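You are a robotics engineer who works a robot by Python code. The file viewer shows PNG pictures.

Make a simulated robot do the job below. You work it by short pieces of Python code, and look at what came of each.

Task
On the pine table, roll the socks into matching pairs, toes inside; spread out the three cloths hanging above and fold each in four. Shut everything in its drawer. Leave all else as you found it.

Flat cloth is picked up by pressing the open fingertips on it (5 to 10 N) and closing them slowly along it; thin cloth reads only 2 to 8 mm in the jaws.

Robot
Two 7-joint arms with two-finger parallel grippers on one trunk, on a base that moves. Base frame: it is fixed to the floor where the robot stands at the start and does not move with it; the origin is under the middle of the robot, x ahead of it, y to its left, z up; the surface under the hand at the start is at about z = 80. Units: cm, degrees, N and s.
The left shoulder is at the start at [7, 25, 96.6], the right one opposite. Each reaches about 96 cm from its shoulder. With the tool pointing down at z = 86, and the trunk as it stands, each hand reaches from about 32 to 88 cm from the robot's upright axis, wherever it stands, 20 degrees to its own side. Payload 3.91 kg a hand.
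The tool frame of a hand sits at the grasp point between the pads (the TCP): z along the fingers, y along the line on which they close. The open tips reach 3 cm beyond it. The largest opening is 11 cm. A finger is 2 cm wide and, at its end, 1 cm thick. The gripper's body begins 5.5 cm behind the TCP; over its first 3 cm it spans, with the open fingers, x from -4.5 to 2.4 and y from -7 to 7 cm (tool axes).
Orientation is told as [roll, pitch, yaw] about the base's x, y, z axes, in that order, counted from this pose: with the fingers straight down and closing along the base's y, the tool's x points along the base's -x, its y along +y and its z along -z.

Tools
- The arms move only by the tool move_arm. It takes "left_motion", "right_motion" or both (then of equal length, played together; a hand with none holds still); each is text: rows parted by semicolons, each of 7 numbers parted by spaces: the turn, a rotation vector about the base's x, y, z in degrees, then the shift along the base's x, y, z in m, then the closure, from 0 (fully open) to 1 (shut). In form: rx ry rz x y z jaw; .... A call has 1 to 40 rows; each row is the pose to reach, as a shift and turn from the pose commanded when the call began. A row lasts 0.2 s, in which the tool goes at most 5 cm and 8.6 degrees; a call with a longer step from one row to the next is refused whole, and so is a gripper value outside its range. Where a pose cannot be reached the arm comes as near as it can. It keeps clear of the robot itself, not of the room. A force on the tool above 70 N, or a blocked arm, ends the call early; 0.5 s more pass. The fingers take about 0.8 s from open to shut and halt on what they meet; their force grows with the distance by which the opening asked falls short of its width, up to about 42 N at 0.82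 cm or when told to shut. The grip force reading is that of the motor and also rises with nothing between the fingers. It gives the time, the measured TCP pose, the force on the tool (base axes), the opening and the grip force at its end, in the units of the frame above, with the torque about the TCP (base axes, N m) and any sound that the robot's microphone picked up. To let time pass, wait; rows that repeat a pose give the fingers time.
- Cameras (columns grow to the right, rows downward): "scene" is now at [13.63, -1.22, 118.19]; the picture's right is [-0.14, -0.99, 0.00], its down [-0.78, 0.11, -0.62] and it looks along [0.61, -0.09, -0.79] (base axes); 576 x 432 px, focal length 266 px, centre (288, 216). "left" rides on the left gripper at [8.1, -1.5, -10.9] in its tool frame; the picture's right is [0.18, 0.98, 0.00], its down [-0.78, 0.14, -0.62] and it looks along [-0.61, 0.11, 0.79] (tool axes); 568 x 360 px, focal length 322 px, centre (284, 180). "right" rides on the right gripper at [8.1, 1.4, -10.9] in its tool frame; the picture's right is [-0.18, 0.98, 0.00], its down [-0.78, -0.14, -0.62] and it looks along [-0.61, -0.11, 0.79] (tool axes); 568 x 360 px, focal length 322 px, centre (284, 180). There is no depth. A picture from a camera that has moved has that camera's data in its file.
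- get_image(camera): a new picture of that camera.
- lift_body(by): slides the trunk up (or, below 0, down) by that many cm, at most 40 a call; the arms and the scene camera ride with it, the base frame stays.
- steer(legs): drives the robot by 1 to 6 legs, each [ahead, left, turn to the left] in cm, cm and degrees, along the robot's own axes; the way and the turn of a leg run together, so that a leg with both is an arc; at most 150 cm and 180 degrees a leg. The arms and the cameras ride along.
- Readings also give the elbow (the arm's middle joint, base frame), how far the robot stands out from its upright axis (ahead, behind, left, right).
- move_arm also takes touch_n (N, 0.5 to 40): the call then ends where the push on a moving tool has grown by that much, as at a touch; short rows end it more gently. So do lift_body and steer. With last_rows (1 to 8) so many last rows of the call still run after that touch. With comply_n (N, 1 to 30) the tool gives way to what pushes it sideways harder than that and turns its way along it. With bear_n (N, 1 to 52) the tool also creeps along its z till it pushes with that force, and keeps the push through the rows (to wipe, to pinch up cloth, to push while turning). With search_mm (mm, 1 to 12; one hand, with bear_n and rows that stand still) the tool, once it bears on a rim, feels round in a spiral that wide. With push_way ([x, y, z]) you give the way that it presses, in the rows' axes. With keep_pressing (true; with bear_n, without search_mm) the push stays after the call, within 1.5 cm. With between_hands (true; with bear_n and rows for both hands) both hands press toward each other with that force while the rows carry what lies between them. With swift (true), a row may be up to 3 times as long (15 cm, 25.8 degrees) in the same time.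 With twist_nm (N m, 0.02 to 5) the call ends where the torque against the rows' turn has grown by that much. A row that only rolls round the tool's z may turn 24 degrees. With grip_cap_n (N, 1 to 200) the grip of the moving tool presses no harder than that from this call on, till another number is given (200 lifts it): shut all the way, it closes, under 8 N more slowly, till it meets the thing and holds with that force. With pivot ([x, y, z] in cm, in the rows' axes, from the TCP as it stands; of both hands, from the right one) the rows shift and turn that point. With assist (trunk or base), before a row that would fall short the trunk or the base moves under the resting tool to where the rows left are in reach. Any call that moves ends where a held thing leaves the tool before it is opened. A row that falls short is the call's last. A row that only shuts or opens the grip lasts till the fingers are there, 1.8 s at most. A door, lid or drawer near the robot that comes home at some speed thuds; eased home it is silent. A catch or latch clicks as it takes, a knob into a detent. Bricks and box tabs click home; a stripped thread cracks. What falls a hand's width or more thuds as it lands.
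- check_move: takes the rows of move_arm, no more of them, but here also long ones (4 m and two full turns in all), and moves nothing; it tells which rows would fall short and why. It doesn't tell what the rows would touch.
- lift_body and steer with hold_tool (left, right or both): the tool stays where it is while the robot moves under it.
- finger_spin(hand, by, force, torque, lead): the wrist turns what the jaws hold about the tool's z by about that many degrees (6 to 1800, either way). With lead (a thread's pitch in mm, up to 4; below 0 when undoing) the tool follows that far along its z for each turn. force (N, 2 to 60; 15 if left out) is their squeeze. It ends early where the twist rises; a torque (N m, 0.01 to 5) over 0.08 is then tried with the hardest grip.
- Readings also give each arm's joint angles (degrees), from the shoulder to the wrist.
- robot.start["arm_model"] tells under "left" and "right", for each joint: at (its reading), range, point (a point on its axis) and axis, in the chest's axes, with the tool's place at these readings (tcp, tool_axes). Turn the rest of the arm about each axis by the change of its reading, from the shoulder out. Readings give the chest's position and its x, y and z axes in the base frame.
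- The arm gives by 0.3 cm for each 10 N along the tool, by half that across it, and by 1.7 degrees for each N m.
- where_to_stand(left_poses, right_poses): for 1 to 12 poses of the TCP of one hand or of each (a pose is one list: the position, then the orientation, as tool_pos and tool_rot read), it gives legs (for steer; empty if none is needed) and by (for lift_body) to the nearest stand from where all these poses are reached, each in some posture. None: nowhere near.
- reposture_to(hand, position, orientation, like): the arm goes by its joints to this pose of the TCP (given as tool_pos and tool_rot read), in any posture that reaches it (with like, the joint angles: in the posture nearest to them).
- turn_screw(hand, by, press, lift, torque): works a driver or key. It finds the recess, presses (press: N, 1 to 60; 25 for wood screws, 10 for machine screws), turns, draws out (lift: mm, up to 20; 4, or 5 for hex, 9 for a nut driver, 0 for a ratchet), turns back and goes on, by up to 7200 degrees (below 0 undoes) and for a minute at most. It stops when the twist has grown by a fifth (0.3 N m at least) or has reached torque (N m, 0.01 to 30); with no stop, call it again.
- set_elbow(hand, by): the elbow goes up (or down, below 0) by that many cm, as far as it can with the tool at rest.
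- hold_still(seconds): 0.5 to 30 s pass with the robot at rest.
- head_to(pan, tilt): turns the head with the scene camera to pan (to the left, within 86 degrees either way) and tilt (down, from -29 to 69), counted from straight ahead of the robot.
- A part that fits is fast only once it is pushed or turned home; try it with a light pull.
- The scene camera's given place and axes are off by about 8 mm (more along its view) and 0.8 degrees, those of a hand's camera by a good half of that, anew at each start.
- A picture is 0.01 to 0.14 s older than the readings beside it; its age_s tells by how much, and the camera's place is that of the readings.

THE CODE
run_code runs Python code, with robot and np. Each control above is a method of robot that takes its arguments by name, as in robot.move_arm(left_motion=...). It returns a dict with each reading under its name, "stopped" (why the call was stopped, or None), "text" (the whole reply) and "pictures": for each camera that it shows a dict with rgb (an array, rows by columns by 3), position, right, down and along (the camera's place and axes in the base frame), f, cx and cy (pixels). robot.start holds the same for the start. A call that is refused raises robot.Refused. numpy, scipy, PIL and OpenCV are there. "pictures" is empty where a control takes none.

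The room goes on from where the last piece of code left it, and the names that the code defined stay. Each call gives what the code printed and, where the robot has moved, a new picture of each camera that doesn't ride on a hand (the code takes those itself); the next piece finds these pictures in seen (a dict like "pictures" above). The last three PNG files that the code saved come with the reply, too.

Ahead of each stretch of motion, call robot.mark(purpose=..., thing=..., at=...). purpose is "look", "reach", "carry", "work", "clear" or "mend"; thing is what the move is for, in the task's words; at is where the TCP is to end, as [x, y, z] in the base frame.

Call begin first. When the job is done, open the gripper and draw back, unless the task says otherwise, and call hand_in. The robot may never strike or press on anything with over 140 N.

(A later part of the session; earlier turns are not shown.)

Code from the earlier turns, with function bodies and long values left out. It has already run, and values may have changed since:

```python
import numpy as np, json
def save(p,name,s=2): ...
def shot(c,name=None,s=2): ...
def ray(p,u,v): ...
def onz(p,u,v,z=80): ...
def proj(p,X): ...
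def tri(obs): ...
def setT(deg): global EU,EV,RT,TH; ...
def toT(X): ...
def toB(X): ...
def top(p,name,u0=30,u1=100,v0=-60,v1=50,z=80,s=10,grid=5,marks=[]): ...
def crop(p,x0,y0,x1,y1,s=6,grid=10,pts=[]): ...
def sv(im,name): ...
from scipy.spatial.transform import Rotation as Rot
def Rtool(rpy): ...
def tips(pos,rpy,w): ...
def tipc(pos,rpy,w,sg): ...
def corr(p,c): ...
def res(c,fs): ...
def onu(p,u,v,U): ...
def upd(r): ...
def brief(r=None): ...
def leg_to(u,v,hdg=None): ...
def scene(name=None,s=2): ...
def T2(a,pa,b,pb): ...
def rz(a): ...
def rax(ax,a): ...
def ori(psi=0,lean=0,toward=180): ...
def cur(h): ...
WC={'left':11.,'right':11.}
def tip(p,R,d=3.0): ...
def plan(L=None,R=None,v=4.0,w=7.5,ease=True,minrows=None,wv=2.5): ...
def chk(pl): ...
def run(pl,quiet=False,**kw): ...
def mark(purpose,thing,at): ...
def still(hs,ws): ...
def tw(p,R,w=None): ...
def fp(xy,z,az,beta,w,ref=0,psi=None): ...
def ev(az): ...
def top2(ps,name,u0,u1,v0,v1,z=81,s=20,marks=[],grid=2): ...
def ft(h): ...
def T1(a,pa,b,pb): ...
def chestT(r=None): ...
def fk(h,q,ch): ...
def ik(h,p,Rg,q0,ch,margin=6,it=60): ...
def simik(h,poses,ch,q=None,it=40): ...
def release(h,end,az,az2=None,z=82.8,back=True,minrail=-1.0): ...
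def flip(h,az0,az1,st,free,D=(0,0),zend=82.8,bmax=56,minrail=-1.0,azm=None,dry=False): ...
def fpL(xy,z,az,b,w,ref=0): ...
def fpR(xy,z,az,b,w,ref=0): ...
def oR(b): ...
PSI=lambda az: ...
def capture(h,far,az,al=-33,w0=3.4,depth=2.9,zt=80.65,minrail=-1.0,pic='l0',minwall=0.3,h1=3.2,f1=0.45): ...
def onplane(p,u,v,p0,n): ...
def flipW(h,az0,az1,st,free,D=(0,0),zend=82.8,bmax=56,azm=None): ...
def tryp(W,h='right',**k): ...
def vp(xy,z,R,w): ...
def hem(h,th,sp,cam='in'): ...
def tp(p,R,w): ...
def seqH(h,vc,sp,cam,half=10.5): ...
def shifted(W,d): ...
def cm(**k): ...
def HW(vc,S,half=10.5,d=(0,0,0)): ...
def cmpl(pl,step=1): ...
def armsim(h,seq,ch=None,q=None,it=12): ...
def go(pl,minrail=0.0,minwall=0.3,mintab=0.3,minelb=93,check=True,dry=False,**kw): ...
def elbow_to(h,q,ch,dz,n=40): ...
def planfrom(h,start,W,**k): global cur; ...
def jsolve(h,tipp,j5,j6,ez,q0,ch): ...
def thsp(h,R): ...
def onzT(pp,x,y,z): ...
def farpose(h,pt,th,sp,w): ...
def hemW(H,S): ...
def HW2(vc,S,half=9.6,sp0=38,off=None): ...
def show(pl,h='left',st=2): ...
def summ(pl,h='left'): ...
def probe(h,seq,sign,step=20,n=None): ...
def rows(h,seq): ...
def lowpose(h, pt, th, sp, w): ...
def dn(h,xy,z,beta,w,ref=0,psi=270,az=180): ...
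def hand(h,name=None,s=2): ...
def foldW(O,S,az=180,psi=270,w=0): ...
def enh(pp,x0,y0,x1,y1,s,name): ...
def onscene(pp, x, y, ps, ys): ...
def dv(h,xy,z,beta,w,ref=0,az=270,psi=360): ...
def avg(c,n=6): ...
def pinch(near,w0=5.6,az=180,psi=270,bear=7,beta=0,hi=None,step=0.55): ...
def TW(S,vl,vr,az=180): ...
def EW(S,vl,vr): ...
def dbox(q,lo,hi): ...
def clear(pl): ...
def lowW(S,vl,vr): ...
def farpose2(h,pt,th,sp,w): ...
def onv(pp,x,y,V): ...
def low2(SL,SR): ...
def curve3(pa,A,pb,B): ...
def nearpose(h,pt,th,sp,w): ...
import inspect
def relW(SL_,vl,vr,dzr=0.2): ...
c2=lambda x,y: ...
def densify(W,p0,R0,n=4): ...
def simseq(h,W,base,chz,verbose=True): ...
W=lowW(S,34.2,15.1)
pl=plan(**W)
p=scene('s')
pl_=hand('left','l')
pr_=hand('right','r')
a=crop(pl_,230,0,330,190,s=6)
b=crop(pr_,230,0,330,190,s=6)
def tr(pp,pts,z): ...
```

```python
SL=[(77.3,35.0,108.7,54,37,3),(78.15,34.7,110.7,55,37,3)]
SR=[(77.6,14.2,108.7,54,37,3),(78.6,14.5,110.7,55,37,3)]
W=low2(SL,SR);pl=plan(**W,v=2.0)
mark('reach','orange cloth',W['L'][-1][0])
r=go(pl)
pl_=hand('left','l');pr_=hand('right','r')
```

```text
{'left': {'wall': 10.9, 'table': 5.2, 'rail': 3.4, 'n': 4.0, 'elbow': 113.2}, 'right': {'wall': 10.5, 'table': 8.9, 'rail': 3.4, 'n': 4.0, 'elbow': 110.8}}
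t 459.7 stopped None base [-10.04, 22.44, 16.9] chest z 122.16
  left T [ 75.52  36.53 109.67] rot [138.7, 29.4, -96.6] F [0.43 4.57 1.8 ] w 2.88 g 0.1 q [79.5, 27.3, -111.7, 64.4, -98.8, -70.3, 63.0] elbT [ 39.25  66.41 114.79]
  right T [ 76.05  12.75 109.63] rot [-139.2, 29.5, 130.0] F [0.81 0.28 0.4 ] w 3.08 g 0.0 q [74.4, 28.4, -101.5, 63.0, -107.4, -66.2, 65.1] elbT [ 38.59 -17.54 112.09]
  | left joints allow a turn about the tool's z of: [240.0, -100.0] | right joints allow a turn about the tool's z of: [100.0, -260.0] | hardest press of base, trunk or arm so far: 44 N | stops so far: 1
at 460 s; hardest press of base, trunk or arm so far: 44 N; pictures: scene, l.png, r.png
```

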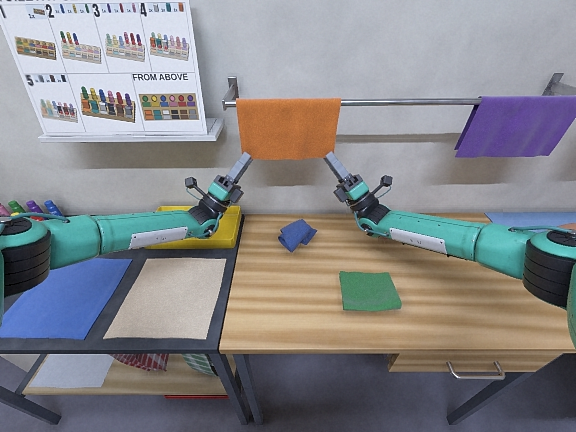

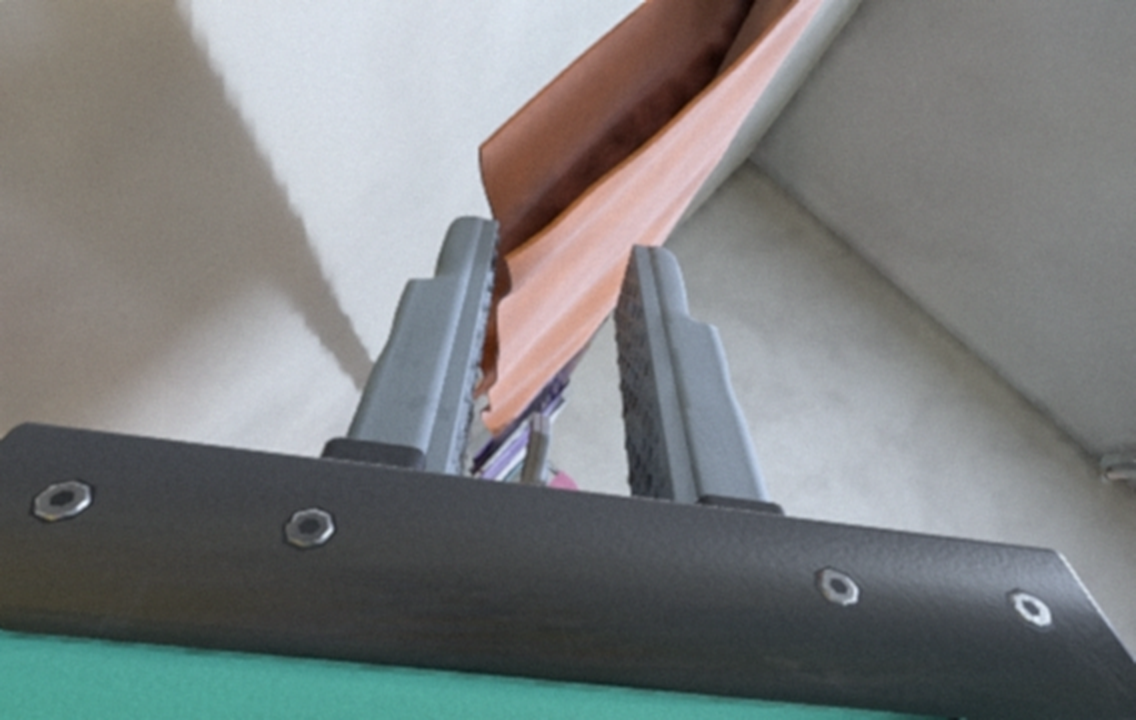

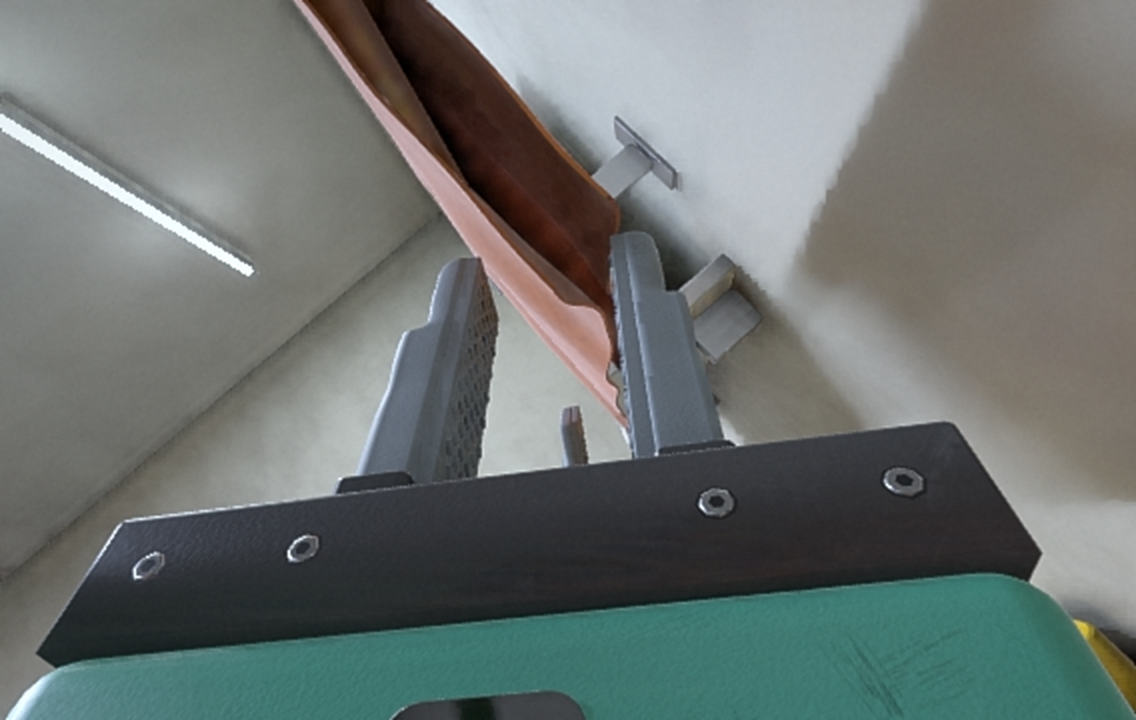

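```python
print('L back corner',onv(pl_,480,147,36.9),'L front corner',onv(pl_,506,256,36.9),'finger',onv(pl_,497,221,35.5))
print('L back at finger',onv(pl_,493,215,35.0),onv(pl_,493,215,34.5))
print('R back corner',onv(pr_,618,205,12.5),'R front corner',onv(pr_,560,300,12.4),'finger',onv(pr_,611,237,13.7))
for h in('left','right'):
    p0,R0=cur(h);w=WC[h]
    for sx in(1,-1):
        for sy in (1,-1): print(h,sx,sy,np.round(p0+R0@[sx,sy*w/2,3],2))
```

```text
L back corner [ 79.72  36.9  111.71] L front corner [ 77.58  36.9  110.22] finger [ 78.68  35.5  111.23]
L back at finger [ 79.    35.   111.48] [ 79.16  34.5  111.67]
R back corner [ 79.28  12.5  111.05] R front corner [ 76.9   12.4  110.24] finger [ 79.    13.7  111.07]
left 1 1 [ 76.02  35.53 112.99]
left 1 -1 [ 78.47  35.53 111.26]
left -1 1 [ 75.33  33.93 112.01]
left -1 -1 [ 77.79  33.93 110.28]
right 1 1 [ 73.56  11.15 107.77]
right 1 -1 [ 73.49  14.15 107.7 ]
right -1 1 [ 72.92  11.19 109.66]
right -1 -1 [ 72.86  14.19 109.59]
at 460 s; hardest press of base, trunk or arm so far: 44 N; pictures: none, as the robot has not moved
```

```python
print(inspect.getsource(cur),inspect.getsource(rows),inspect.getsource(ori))
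import types
g=[n for n,f in list(globals().items()) if isinstance(f,types.FunctionType) and f.__globals__ is globals()]
used={}
import dis
def gl(co):
    s={i.argval for i in dis.get_instructions(co) if i.opname=='LOAD_GLOBAL'}
    for c in co.co_consts:
        if isinstance(c,types.CodeType): s|=gl(c)
    return s
for n in g:
    for x in gl(globals()[n].__code__):
        if x in globals() and not isinstance(globals()[x],(types.FunctionType,types.ModuleType,type)): used.setdefault(x,[]).append(n)
for k,v_ in used.items(): print(k,v_)
print(R0)
```

```text
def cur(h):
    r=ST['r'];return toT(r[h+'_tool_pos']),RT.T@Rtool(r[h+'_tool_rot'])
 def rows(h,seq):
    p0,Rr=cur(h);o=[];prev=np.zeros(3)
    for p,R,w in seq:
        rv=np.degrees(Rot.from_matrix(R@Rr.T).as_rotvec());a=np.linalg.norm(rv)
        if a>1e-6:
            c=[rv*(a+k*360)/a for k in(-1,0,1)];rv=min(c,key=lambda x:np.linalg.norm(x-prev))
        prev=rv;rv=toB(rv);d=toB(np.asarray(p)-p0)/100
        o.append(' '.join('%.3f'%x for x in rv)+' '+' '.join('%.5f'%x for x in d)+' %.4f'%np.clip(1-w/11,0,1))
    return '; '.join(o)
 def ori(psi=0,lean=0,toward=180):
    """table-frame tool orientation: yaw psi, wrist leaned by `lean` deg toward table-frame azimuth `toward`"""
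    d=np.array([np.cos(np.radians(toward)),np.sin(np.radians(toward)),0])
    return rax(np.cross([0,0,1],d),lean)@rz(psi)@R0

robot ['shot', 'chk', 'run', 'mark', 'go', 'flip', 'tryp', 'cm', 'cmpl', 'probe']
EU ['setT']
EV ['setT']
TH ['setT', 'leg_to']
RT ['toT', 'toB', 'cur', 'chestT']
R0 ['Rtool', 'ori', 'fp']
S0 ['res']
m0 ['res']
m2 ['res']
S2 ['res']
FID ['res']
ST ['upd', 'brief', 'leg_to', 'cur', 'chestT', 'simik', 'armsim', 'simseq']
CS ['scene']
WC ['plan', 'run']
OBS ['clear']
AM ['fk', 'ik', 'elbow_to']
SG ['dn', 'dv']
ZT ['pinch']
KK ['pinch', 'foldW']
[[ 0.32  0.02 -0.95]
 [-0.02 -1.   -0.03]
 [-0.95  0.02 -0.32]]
at 460 s; hardest press of base, trunk or arm so far: 44 N; pictures: none, as the robot has not moved
```

```python
R0=np.diag([-1.,1,-1])
for h,k in(('left','L'),('right','R')):
    pa,Ra=cur(h);print(h,np.round(pa-W[k][-1][0],2),np.degrees(Rot.from_matrix(Ra@W[k][-1][1].T).magnitude()))
def tips(h):
    pa,Ra=cur(h)
    return [np.round(pa+Ra@[sx,sy*WC[h]/2,3],2) for sx in(1,-1) for sy in(1,-1)]
print(tips('left'));print(tips('right'))
PROT={k:globals()[k] for k in('R0','RT','TH','EU','EV','CS','AM','SG','ZT')}
```

```text
left [-0.02  0.02  0.07] 0.17818271931511398
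right [0.06 0.06 0.03] 0.412697638049334
[array([ 76.02,  35.53, 112.99]), array([ 78.47,  35.53, 111.26]), array([ 75.33,  33.93, 112.01]), array([ 77.79,  33.93, 110.28])]
[array([ 78.99,  13.76, 111.25]), array([ 76.52,  13.75, 112.95]), array([ 78.3 ,  15.36, 110.26]), array([ 75.83,  15.35, 111.97])]
at 460 s; hardest press of base, trunk or arm so far: 44 N; pictures: none, as the robot has not moved
```

```python
SL=[(77.9,34.5,111.8,55,37,3),(77.9,34.3,112.9,55,37,3)]
SR=[(78.35,14.7,111.8,55,37,3),(78.2,14.9,112.9,55,37,3)]
W=low2(SL,SR);pl=plan(**W,v=1.6)
r=go(pl)
pl_=hand('left','l');pr_=hand('right','r')
```

```text
{'left': {'wall': 11.1, 'table': 4.3, 'rail': 1.2, 'n': 3.0, 'elbow': 114.9}, 'right': {'wall': 10.6, 'table': 12.2, 'rail': 1.2, 'n': 3.0, 'elbow': 112.2}}
t 461.3 stopped None base [-10.04, 22.44, 16.9] chest z 122.16
  left T [ 75.26  36.1  111.8 ] rot [139.2, 29.5, -96.4] F [0.27 4.72 1.6 ] w 2.88 g 0.2 q [81.1, 28.3, -110.9, 67.1, -98.4, -68.6, 61.8] elbT [ 39.14  67.08 115.9 ]
  right T [ 75.52  13.06 111.77] rot [-139.1, 29.5, 129.6] F [ 0.7  -0.11  0.2 ] w 3.08 g 0.1 q [75.7, 30.1, -100.5, 67.1, -106.2, -63.5, 62.9] elbT [ 38.36 -18.61 113.01]
  | left joints allow a turn about the tool's z of: [240.0, -110.0] | right joints allow a turn about the tool's z of: [110.0, -260.0] | hardest press of base, trunk or arm so far: 44 N | stops so far: 1
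at 461 s; hardest press of base, trunk or arm so far: 44 N; pictures: scene, l.png, r.png
```

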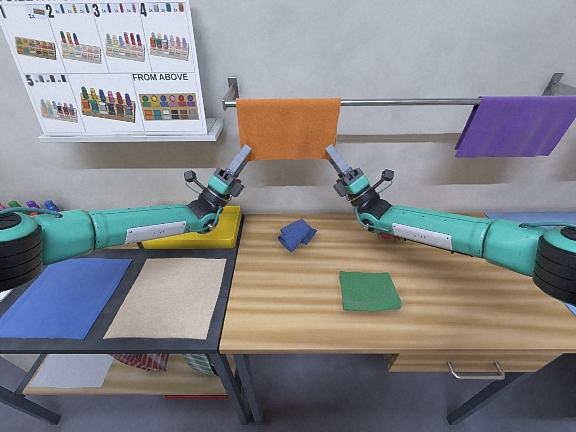

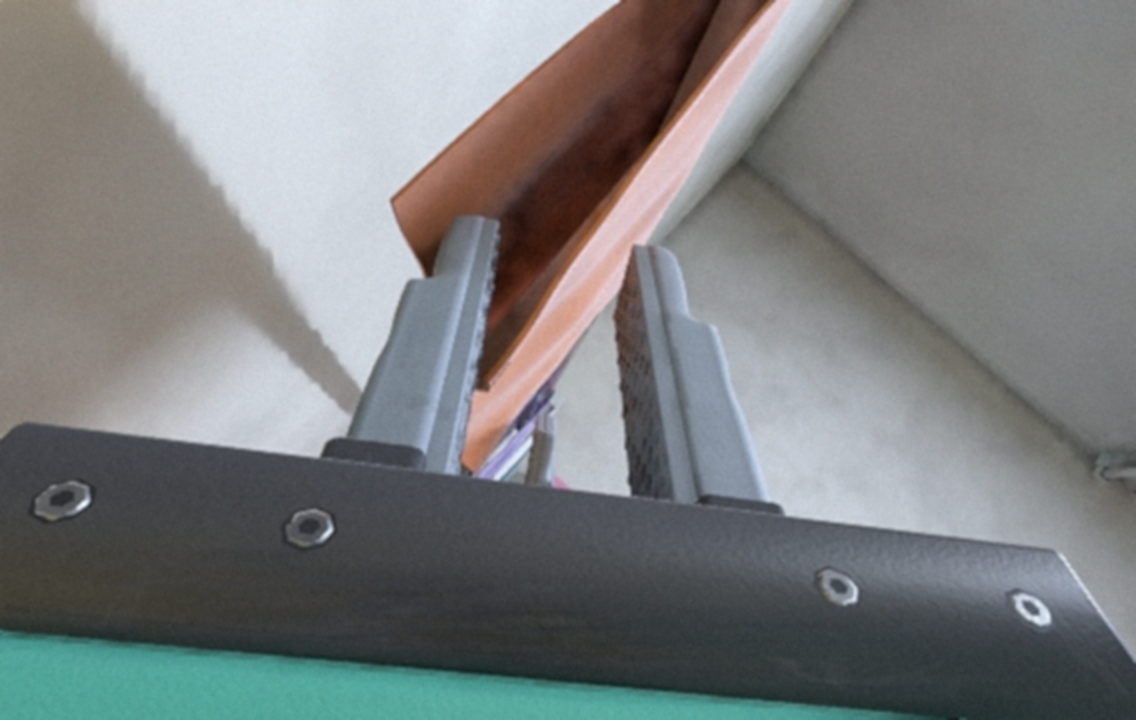

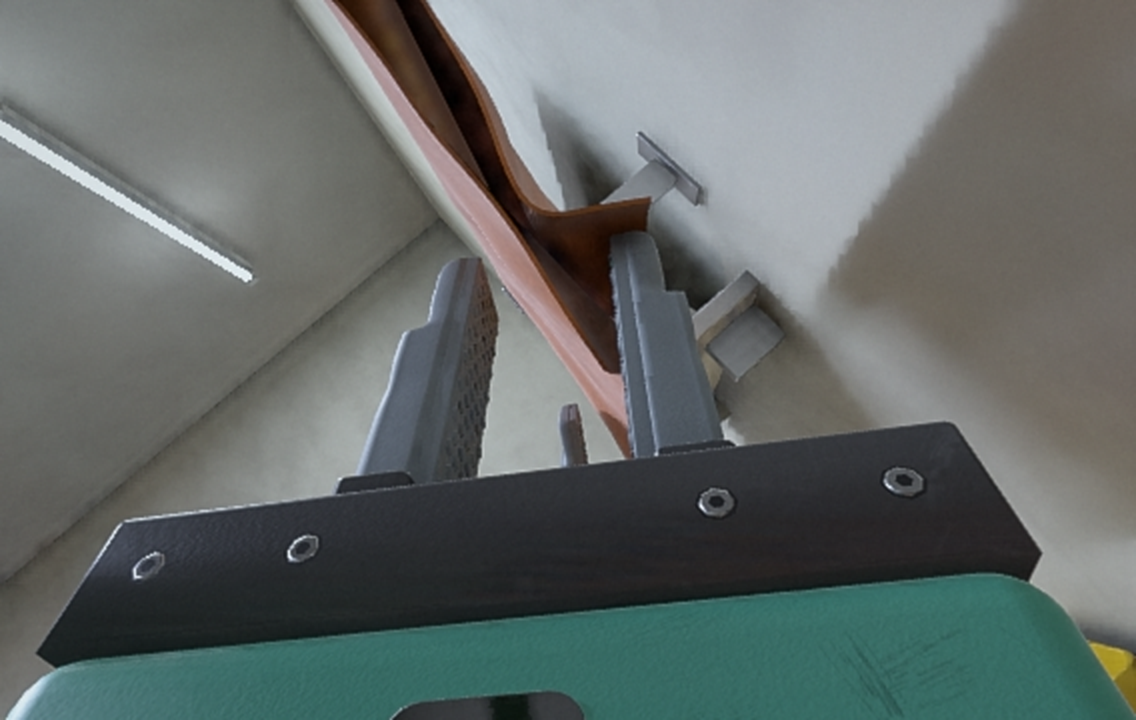

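```python
SL=[(77.1,34.3,113.1,55,37,2.6),(76.3,34.3,113.3,55,37,1.8)]
SR=[(77.2,14.9,112.9,55,37,2.6),(76.3,14.9,113.1,55,37,1.8)]
W=low2(SL,SR);pl=plan(**W,v=1.6)
r=go(pl)
pl_=hand('left','l');pr_=hand('right','r')
```

```text
{'left': {'wall': 11.7, 'table': 4.8, 'rail': 1.1, 'n': 2.0, 'elbow': 115.8}, 'right': {'wall': 11.6, 'table': 13.7, 'rail': 1.3, 'n': 2.0, 'elbow': 112.9}}
t 462.2 stopped None base [-10.04, 22.44, 16.9] chest z 122.18
  left T [ 74.16  36.08 111.84] rot [138.5, 29.3, -96.6] F [0.28 4.41 2.  ] w 1.77 g 0.1 q [81.2, 29.8, -110.7, 70.4, -97.9, -67.9, 60.0] elbT [ 38.69  68.06 116.  ]
  right T [ 74.17  13.12 111.66] rot [-138.2, 29.7, 130.5] F [0.53 0.36 0.7 ] w 1.77 g 0.1 q [76.3, 31.8, -101.7, 70.8, -105.1, -63.1, 61.3] elbT [ 37.87 -19.6  113.51]
  | left joints allow a turn about the tool's z of: [230.0, -110.0] | right joints allow a turn about the tool's z of: [110.0, -240.0] | hardest press of base, trunk or arm so far: 44 N | stops so far: 1
at 463 s; hardest press of base, trunk or arm so far: 44 N; pictures: scene, l.png, r.png
```

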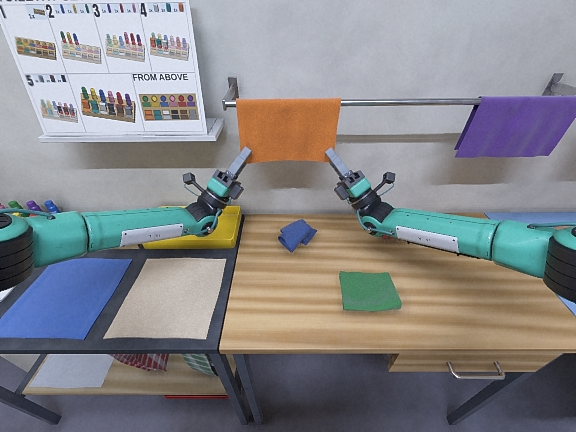

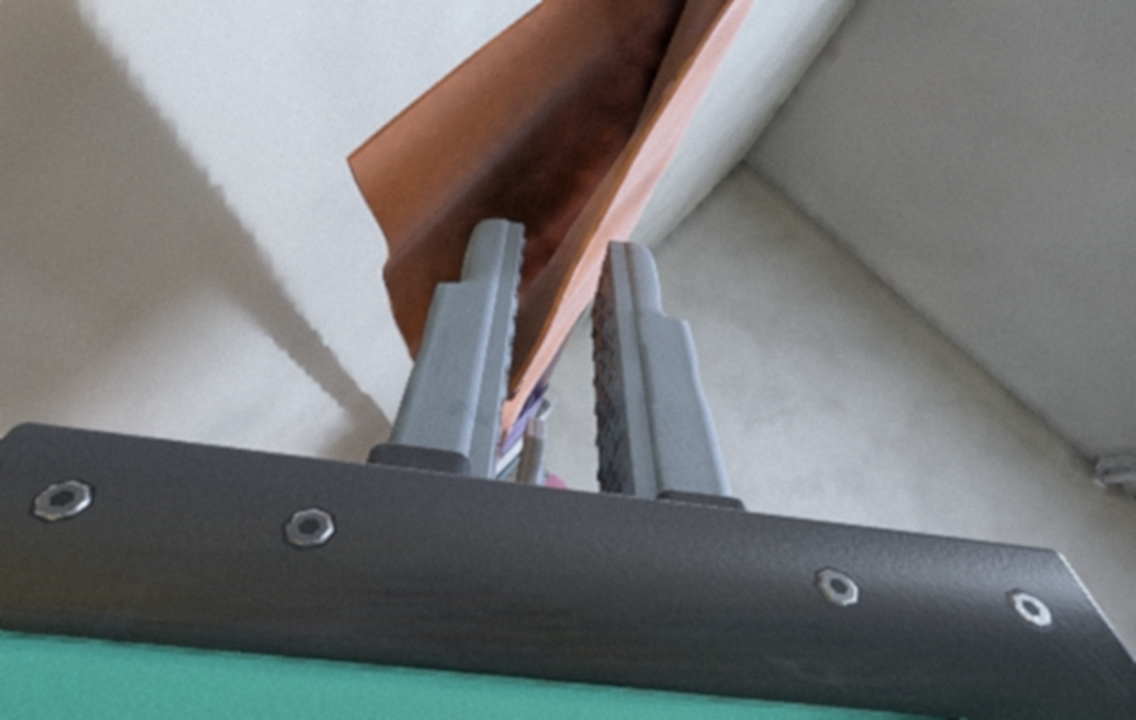

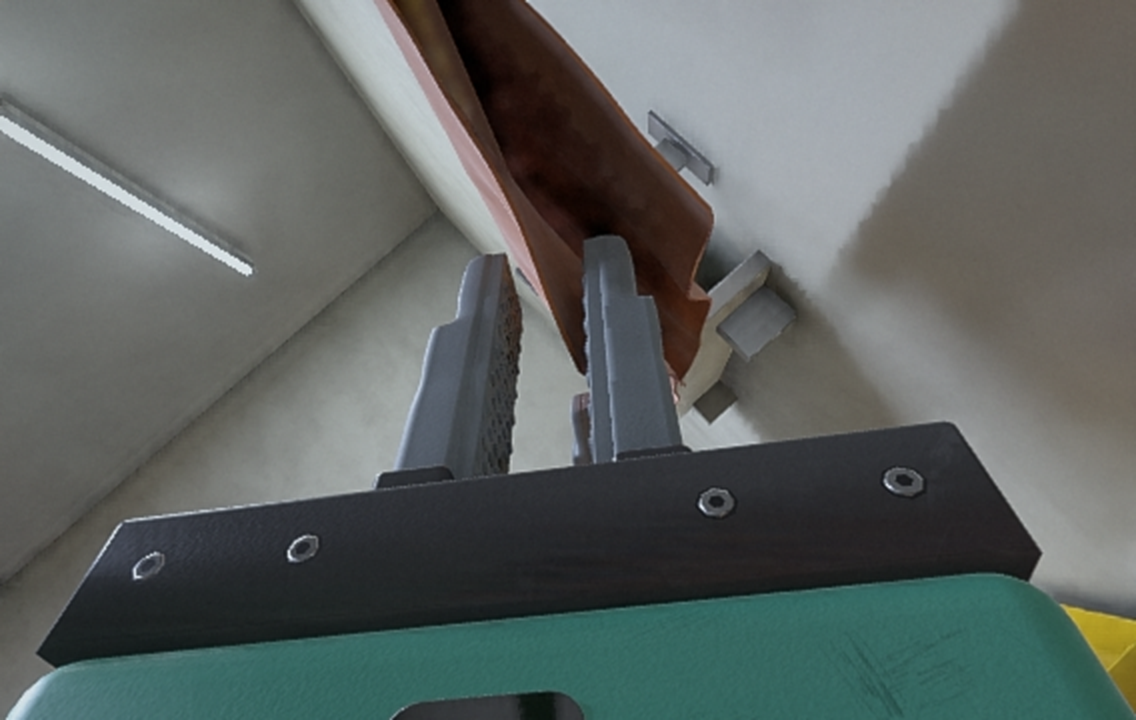

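```python
SL=[(75.9,34.3,113.5,55,37,0.5),(75.6,34.3,113.6,55,37,0),(75.3,34.3,113.6,55,37,0),(73.1,34.3,113.6,54,37,0)]
SR=[(q[0],14.9)+q[2:] for q in SL]
W=low2(SL,SR);pl=plan(**W,v=2,minrows=[1,1,1.5,1])
r=go(pl,grip_cap_n=200)
p=scene('s');pl_=hand('left','l');pr_=hand('right','r')
print(onzT(p,582,505,80.3),onzT(p,556,475,81),onzT(p,634,462,81),onzT(p,682,545,81),onzT(p,687,620,81),onzT(p,440,697,80),onzT(p,489,430,80))
```

```text
{'left': {'wall': 12.2, 'table': 5.3, 'rail': 1.5, 'n': 6.0, 'elbow': 115.7}, 'right': {'wall': 12.2, 'table': 13.8, 'rail': 1.5, 'n': 6.0, 'elbow': 113.2}}
t 466.2 stopped None base [-10.04, 22.44, 16.9] chest z 122.18
  left T [ 71.62  36.12 111.65] rot [137.7, 29.2, -97.5] F [0.31 4.5  1.6 ] w 0.2 g 42.1 q [81.1, 32.9, -110.5, 76.9, -97.7, -67.0, 56.8] elbT [ 37.68  69.93 116.21]
  right T [ 71.69  13.06 111.76] rot [-137.8, 29.2, 130.8] F [0.88 0.15 0.3 ] w 0.2 g 41.9 q [75.6, 34.9, -100.9, 77.4, -104.1, -61.9, 57.6] elbT [ 36.78 -21.47 113.4 ]
  | left joints allow a turn about the tool's z of: [230.0, -110.0] | right joints allow a turn about the tool's z of: [110.0, -260.0] | hardest press of base, trunk or arm so far: 44 N | stops so far: 1
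[71.26 23.83 80.3 ] [77.43 28.17 81.  ] [80.53 14.78 81.  ] [62.66  9.19 81.  ] [50.59 10.36 81.  ] [41.34 40.73 80.  ] [90.65 41.29 80.  ]
at 468 s; hardest press of base, trunk or arm so far: 44 N; pictures: scene, s.png, l.png, r.png
```

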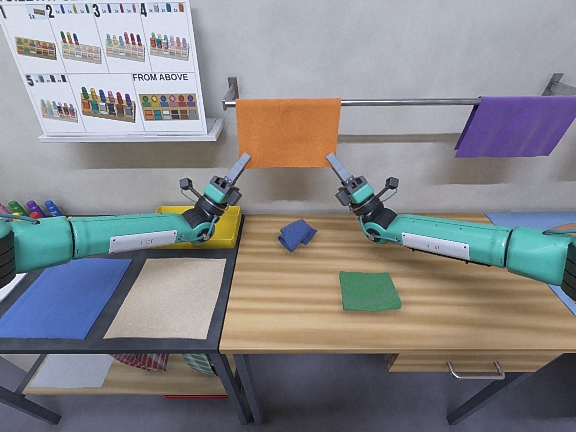

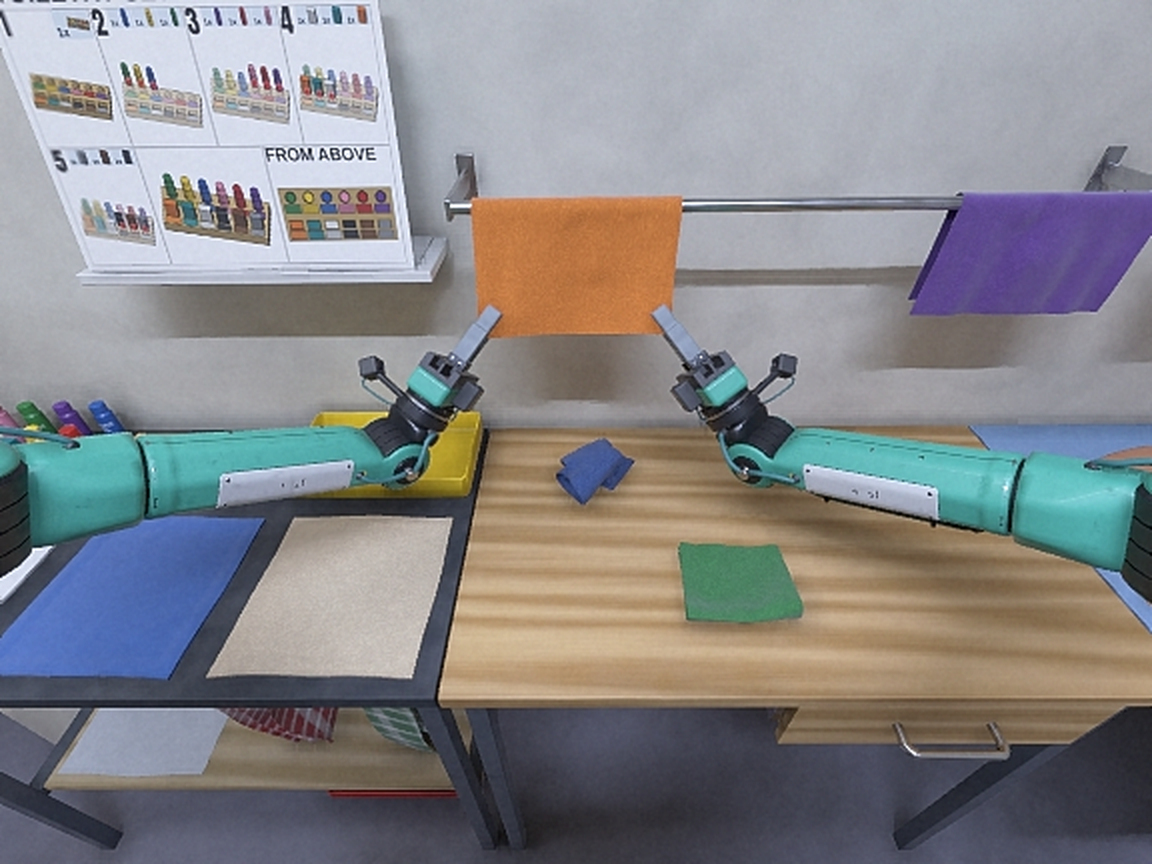

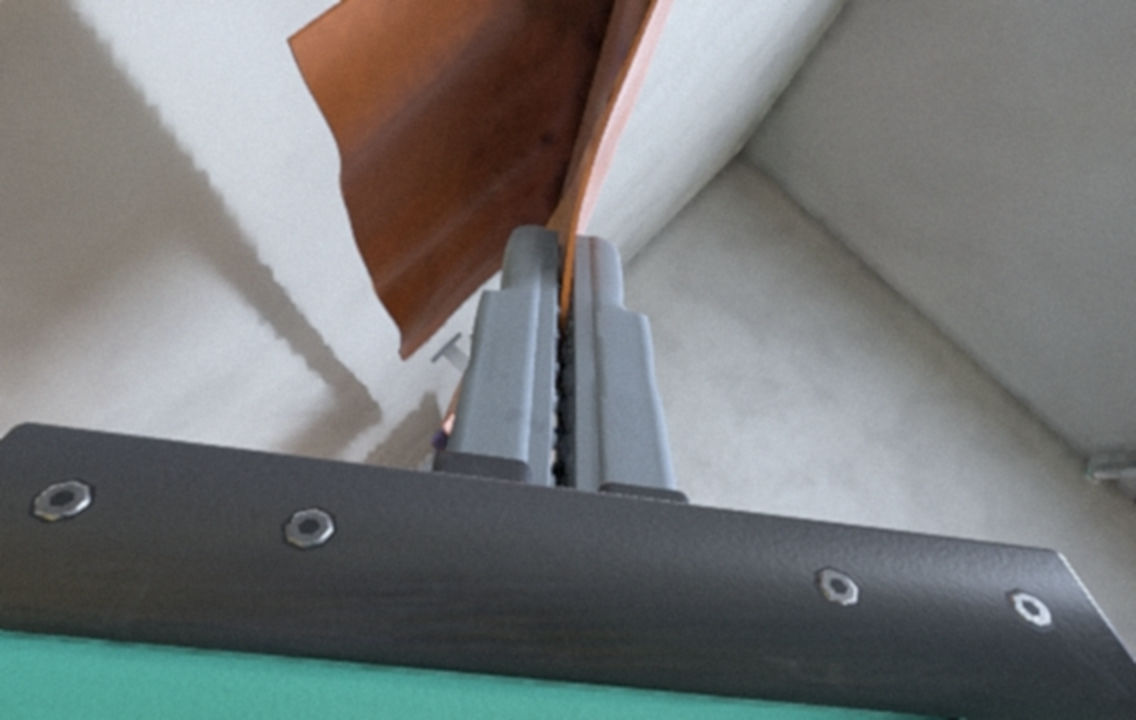

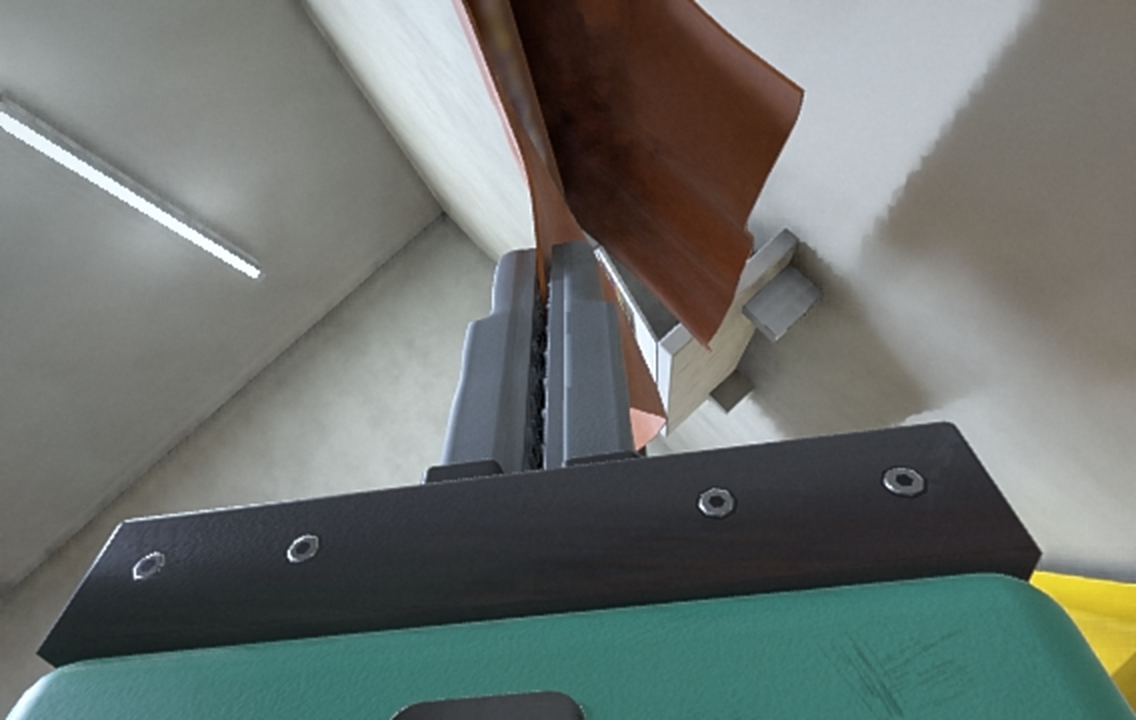

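```python
S=[(66,114,38,35,0,0),(60,115.5,15,33,0,0),(53.5,116,-15,32,0,0),(60,114,-32,32,0,0),(68.0,110.3,-40,32,0,0)]
W=EW(S,34.3,14.9)
for k in 'LR': W[k]=[(q[0]+[0,d,0],q[1],q[2]) for q,d in zip(W[k],(0,0,0,0.4,0.8))]
pl=plan(**W,v=3.5)
print(summ(pl,'left'));print(summ(pl,'right'));print([round(o[0][5]) for o in armsim('right',pl['right'])])
mark('carry','orange cloth',W['L'][-1][0])
r=go(pl)
p=scene('s');pl_=hand('left','l');pr_=hand('right','r')
```

```text
end q [ 120.   38. -131.  105.   54.  -16.   -3.] elb 116..137 j5 -94..54 maxstep 12 err 0.0
end q [ 110.   42. -116.  106.   59.  -25.  -16.] elb 113..132 j5 -101..59 maxstep 14 err 0.0
[-59, -53, -49, -45, -43, -44, -44, -46, -47, -48, -45, -40, -35, -31, -27, -25]
{'left': {'wall': 17.4, 'table': 10.0, 'rail': 5.8, 'n': 16.0, 'elbow': 116.3}, 'right': {'wall': 17.4, 'table': 14.6, 'rail': 5.7, 'n': 16.0, 'elbow': 113.4}}
t 472.5 stopped None base [-10.04, 22.44, 16.9] chest z 122.2
  left T [ 66.09  36.68 111.93] rot [54.6, -19.5, -99.2] F [1.68 2.11 0.1 ] w 0.2 g 42.7 q [122.2, 36.9, -133.4, 105.9, 49.5, -14.1, 2.0] elbT [ 32.1   72.52 138.59]
  right T [ 66.06  14.17 111.91] rot [-54.6, -19.8, 131.9] F [ 0.45  0.8  -0.4 ] w 0.2 g 42.0 q [110.4, 41.8, -116.3, 106.2, 57.4, -25.5, -13.4] elbT [ 33.36 -25.56 132.21]
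  | left joints allow a turn about the tool's z of: [230.0, -210.0] | right joints allow a turn about the tool's z of: [270.0, -230.0] | hardest press of base, trunk or arm so far: 44 N | stops so far: 1
at 474 s; hardest press of base, trunk or arm so far: 44 N; pictures: scene, s.png, l.png, r.png
```

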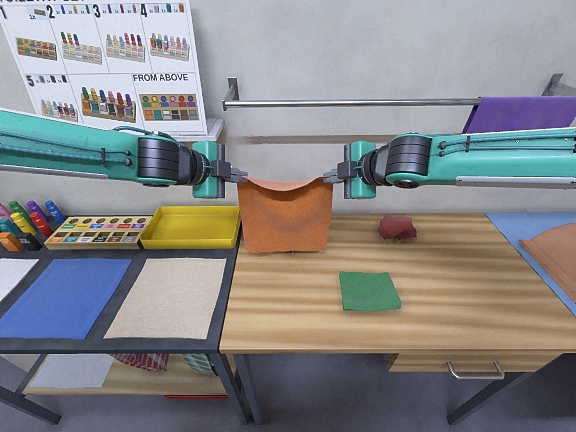

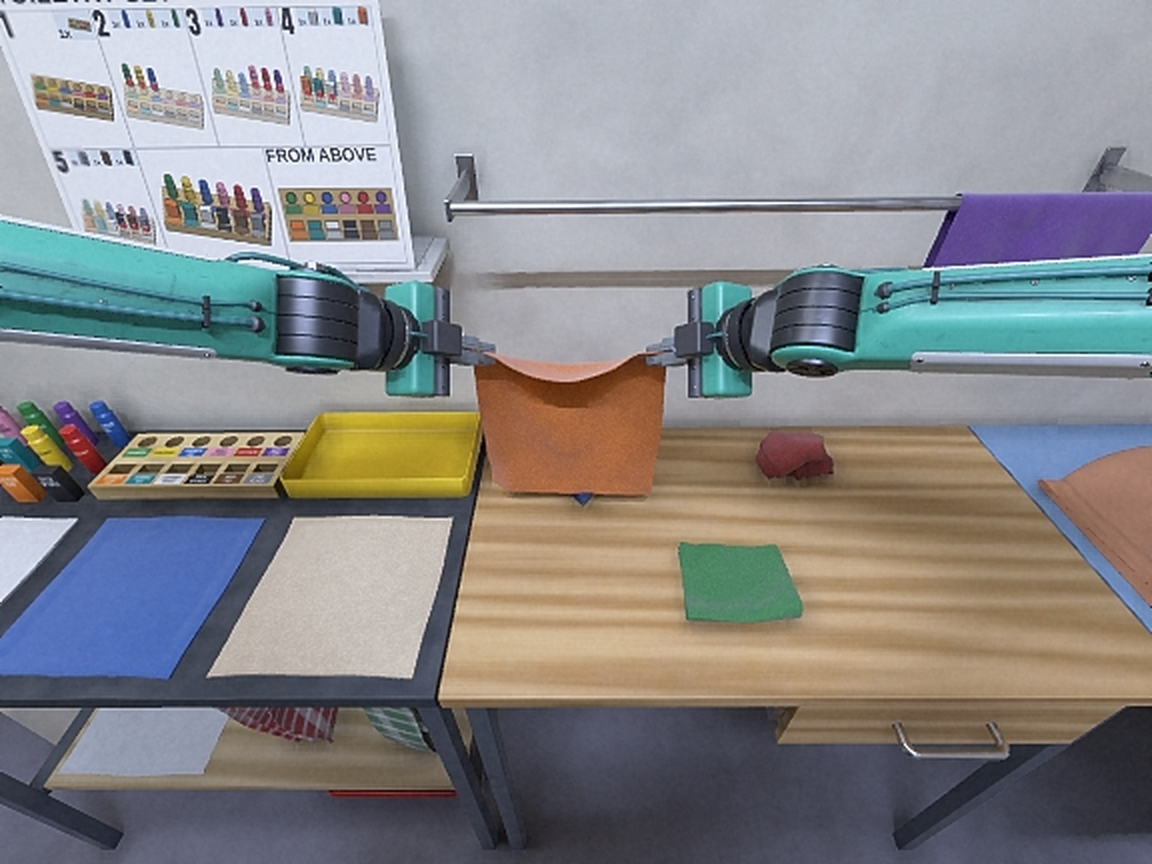

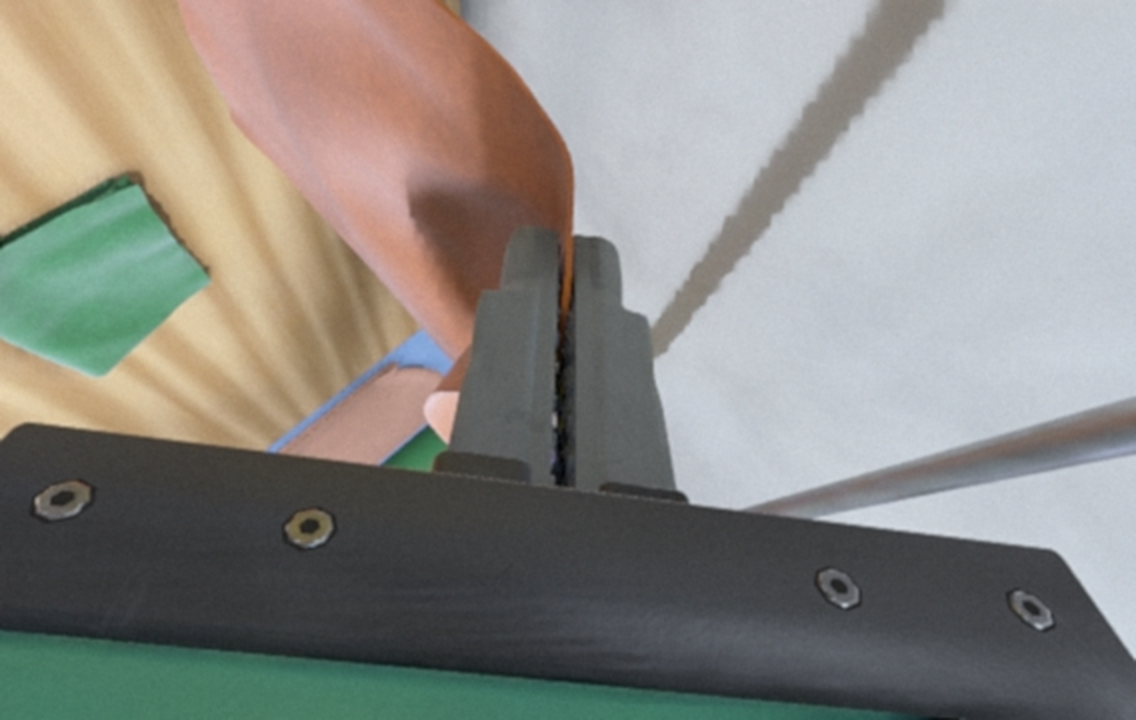

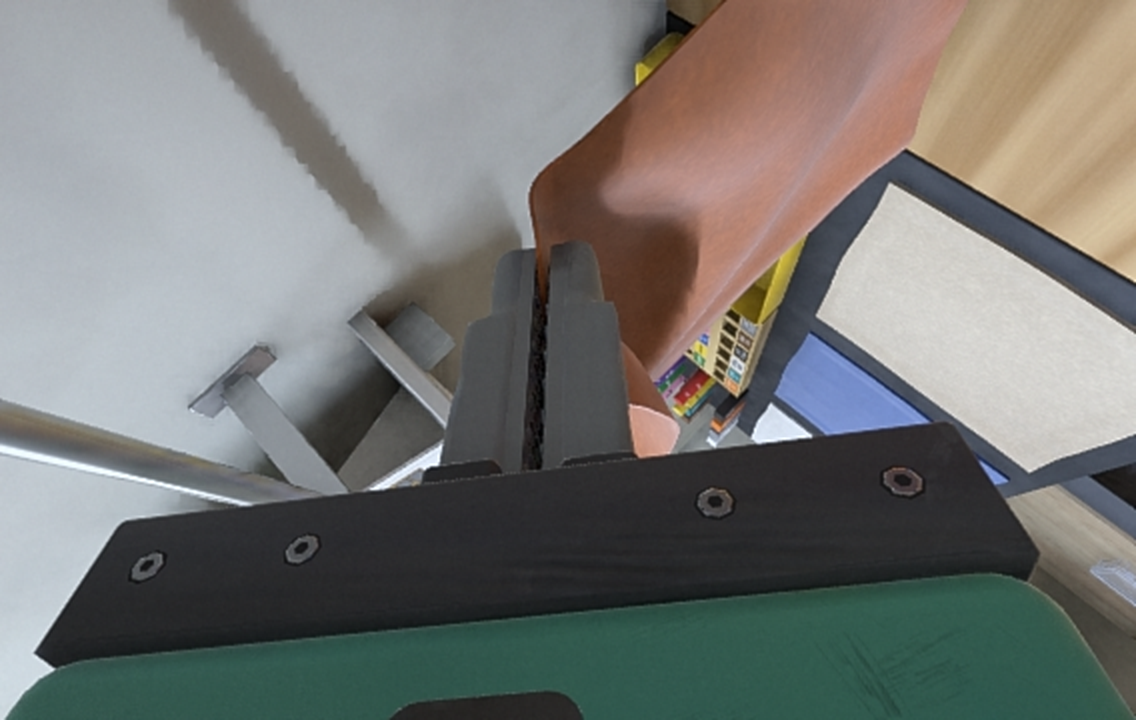

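```python
for z in(83,84): print(z,onzT(p,648,495,z),onzT(p,575,493,z),onzT(p,510,493,z),onzT(p,494,486,z))
S=[(67.8,107.3,-38,33,0,0.05),(64.8,104.3,-35,33,0,0.1),(55.5,95,-27,33,0,0.2),(46,85.3,-20,33,0,0.2),(42.6,82.3,-17,33,0,0.2)]
W=EW(S,35.1,15.7)
pl=plan(**W,v=3.0)
go(pl,dry=True);show(pl,'left',1);print(summ(pl,'right'))
```

```text
83 [70.88 13.49 83.  ] [71.38 24.92 83.  ] [71.45 35.18 83.  ] [73.   37.89 83.  ]
84 [69.93 13.66 84.  ] [70.43 24.91 84.  ] [70.49 34.99 84.  ] [72.02 37.67 84.  ]
{'left': {'wall': 22.7, 'table': 2.8, 'rail': 8.7, 'n': 15.0, 'elbow': 103.6}, 'right': {'wall': 22.7, 'table': 2.8, 'rail': 8.7, 'n': 15.0, 'elbow': 101.5}}
every row is in reach
   0 [ 64.   38.4 111.9] [ 117.   39. -130.  105.   45.  -15.    2.] [ 33.  74. 136.] 0.0 0.0
   1 [ 63.3  38.4 109.4] [ 110.   42. -123.  107.   37.  -19.    4.] [ 33.  75. 132.] 0.0 0.0
   2 [ 60.9  38.5 107.4] [ 103.   46. -118.  111.   28.  -24.    6.] [ 32.  77. 128.] 0.0 0.0
   3 [ 58.9  38.5 105.3] [  97.   48. -114.  115.   20.  -27.    8.] [ 32.  78. 125.] 0.0 0.0
   4 [ 56.8  38.5 103.3] [  91.   50. -111.  118.   13.  -30.   10.] [ 31.  79. 122.] 0.0 0.0
   5 [ 54.8  38.5 101.2] [  86.   51. -109.  120.    5.  -32.   11.] [ 30.  80. 120.] 0.0 0.0
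   6 [52.8 38.6 99.1] [  80.   52. -107.  122.   -3.  -35.   13.] [ 29.  80. 117.] 0.0 0.0
   7 [50.8 38.6 97. ] [  75.   53. -106.  124.  -10.  -37.   15.] [ 28.  81. 115.] 0.0 0.0
   8 [48.8 38.6 94.9] [  70.   54. -105.  125.  -17.  -39.   17.] [ 27.  81. 113.] 0.0 0.0
   9 [46.8 38.6 92.8] [  64.   54. -104.  125.  -24.  -41.   19.] [ 26.  81. 111.] 0.0 0.0
   10 [44.9 38.6 90.7] [  60.   54. -104.  125.  -32.  -42.   21.] [ 25.  81. 109.] 0.0 0.0
   11 [42.9 38.6 88.7] [  55.   54. -104.  125.  -39.  -44.   23.] [ 24.  81. 107.] 0.0 0.0
   12 [40.9 38.6 86.6] [  51.   54. -105.  124.  -46.  -46.   25.] [ 23.  81. 106.] 0.0 0.0
   13 [38.8 38.6 84.6] [  46.   53. -105.  123.  -53.  -48.   27.] [ 22.  81. 104.] 0.0 0.0
   14 [37.8 38.6 83.8] [  45.   53. -106.  123.  -56.  -49.   28.] [ 21.  81. 104.] 0.0 0.0
end q [ 38.  52. -98. 123. -54. -48.  23.] elb 101..131 j5 -54..53 maxstep 10 err 0.0
at 475 s; hardest press of base, trunk or arm so far: 44 N; pictures: scene
```

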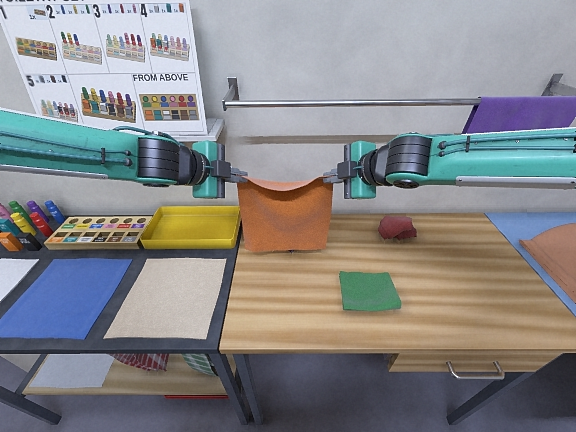

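```python
S=[(67.3,107.4,-38,33,0,0.05),(64.3,104.3,-35,34,0,0.1),(55.2,95,-27,34,0,0.15),(46,85.6,-20,34,0,0.15),(42.8,82.5,-17,34,0,0.15)]
W=EW(S,35.1,15.7)
pl=plan(**W,v=3.0)
mark('work','orange cloth',W['L'][-1][0])
r=go(pl)
p=scene('s');pl_=hand('left','l');pr_=hand('right','r')
```

```text
{'left': {'wall': 22.9, 'table': 3.0, 'rail': 8.9, 'n': 14.0, 'elbow': 103.6}, 'right': {'wall': 23.0, 'table': 3.0, 'rail': 9.0, 'n': 14.0, 'elbow': 101.4}}
t 479.2 stopped None base [-10.04, 22.44, 16.9] chest z 122.16
  left T [40.34 36.89 83.35] rot [75.7, -9.6, -106.0] F [1.69 2.84 0.5 ] w 0.2 g 42.4 q [45.2, 53.6, -105.5, 123.0, -56.2, -48.1, 28.2] elbT [ 21.1   80.75 104.02]
  right T [40.38 13.86 83.26] rot [-75.4, -9.4, 139.4] F [0.81 0.28 0.2 ] w 0.2 g 41.8 q [37.8, 52.5, -96.9, 123.0, -53.8, -45.9, 22.0] elbT [ 19.67 -30.87 101.59]
  | left joints allow a turn about the tool's z of: [220.0, -310.0] | right joints allow a turn about the tool's z of: [310.0, -220.0] | hardest press of base, trunk or arm so far: 44 N | stops so far: 1
at 479 s; hardest press of base, trunk or arm so far: 44 N; pictures: scene, s.png, l.png, r.png
```

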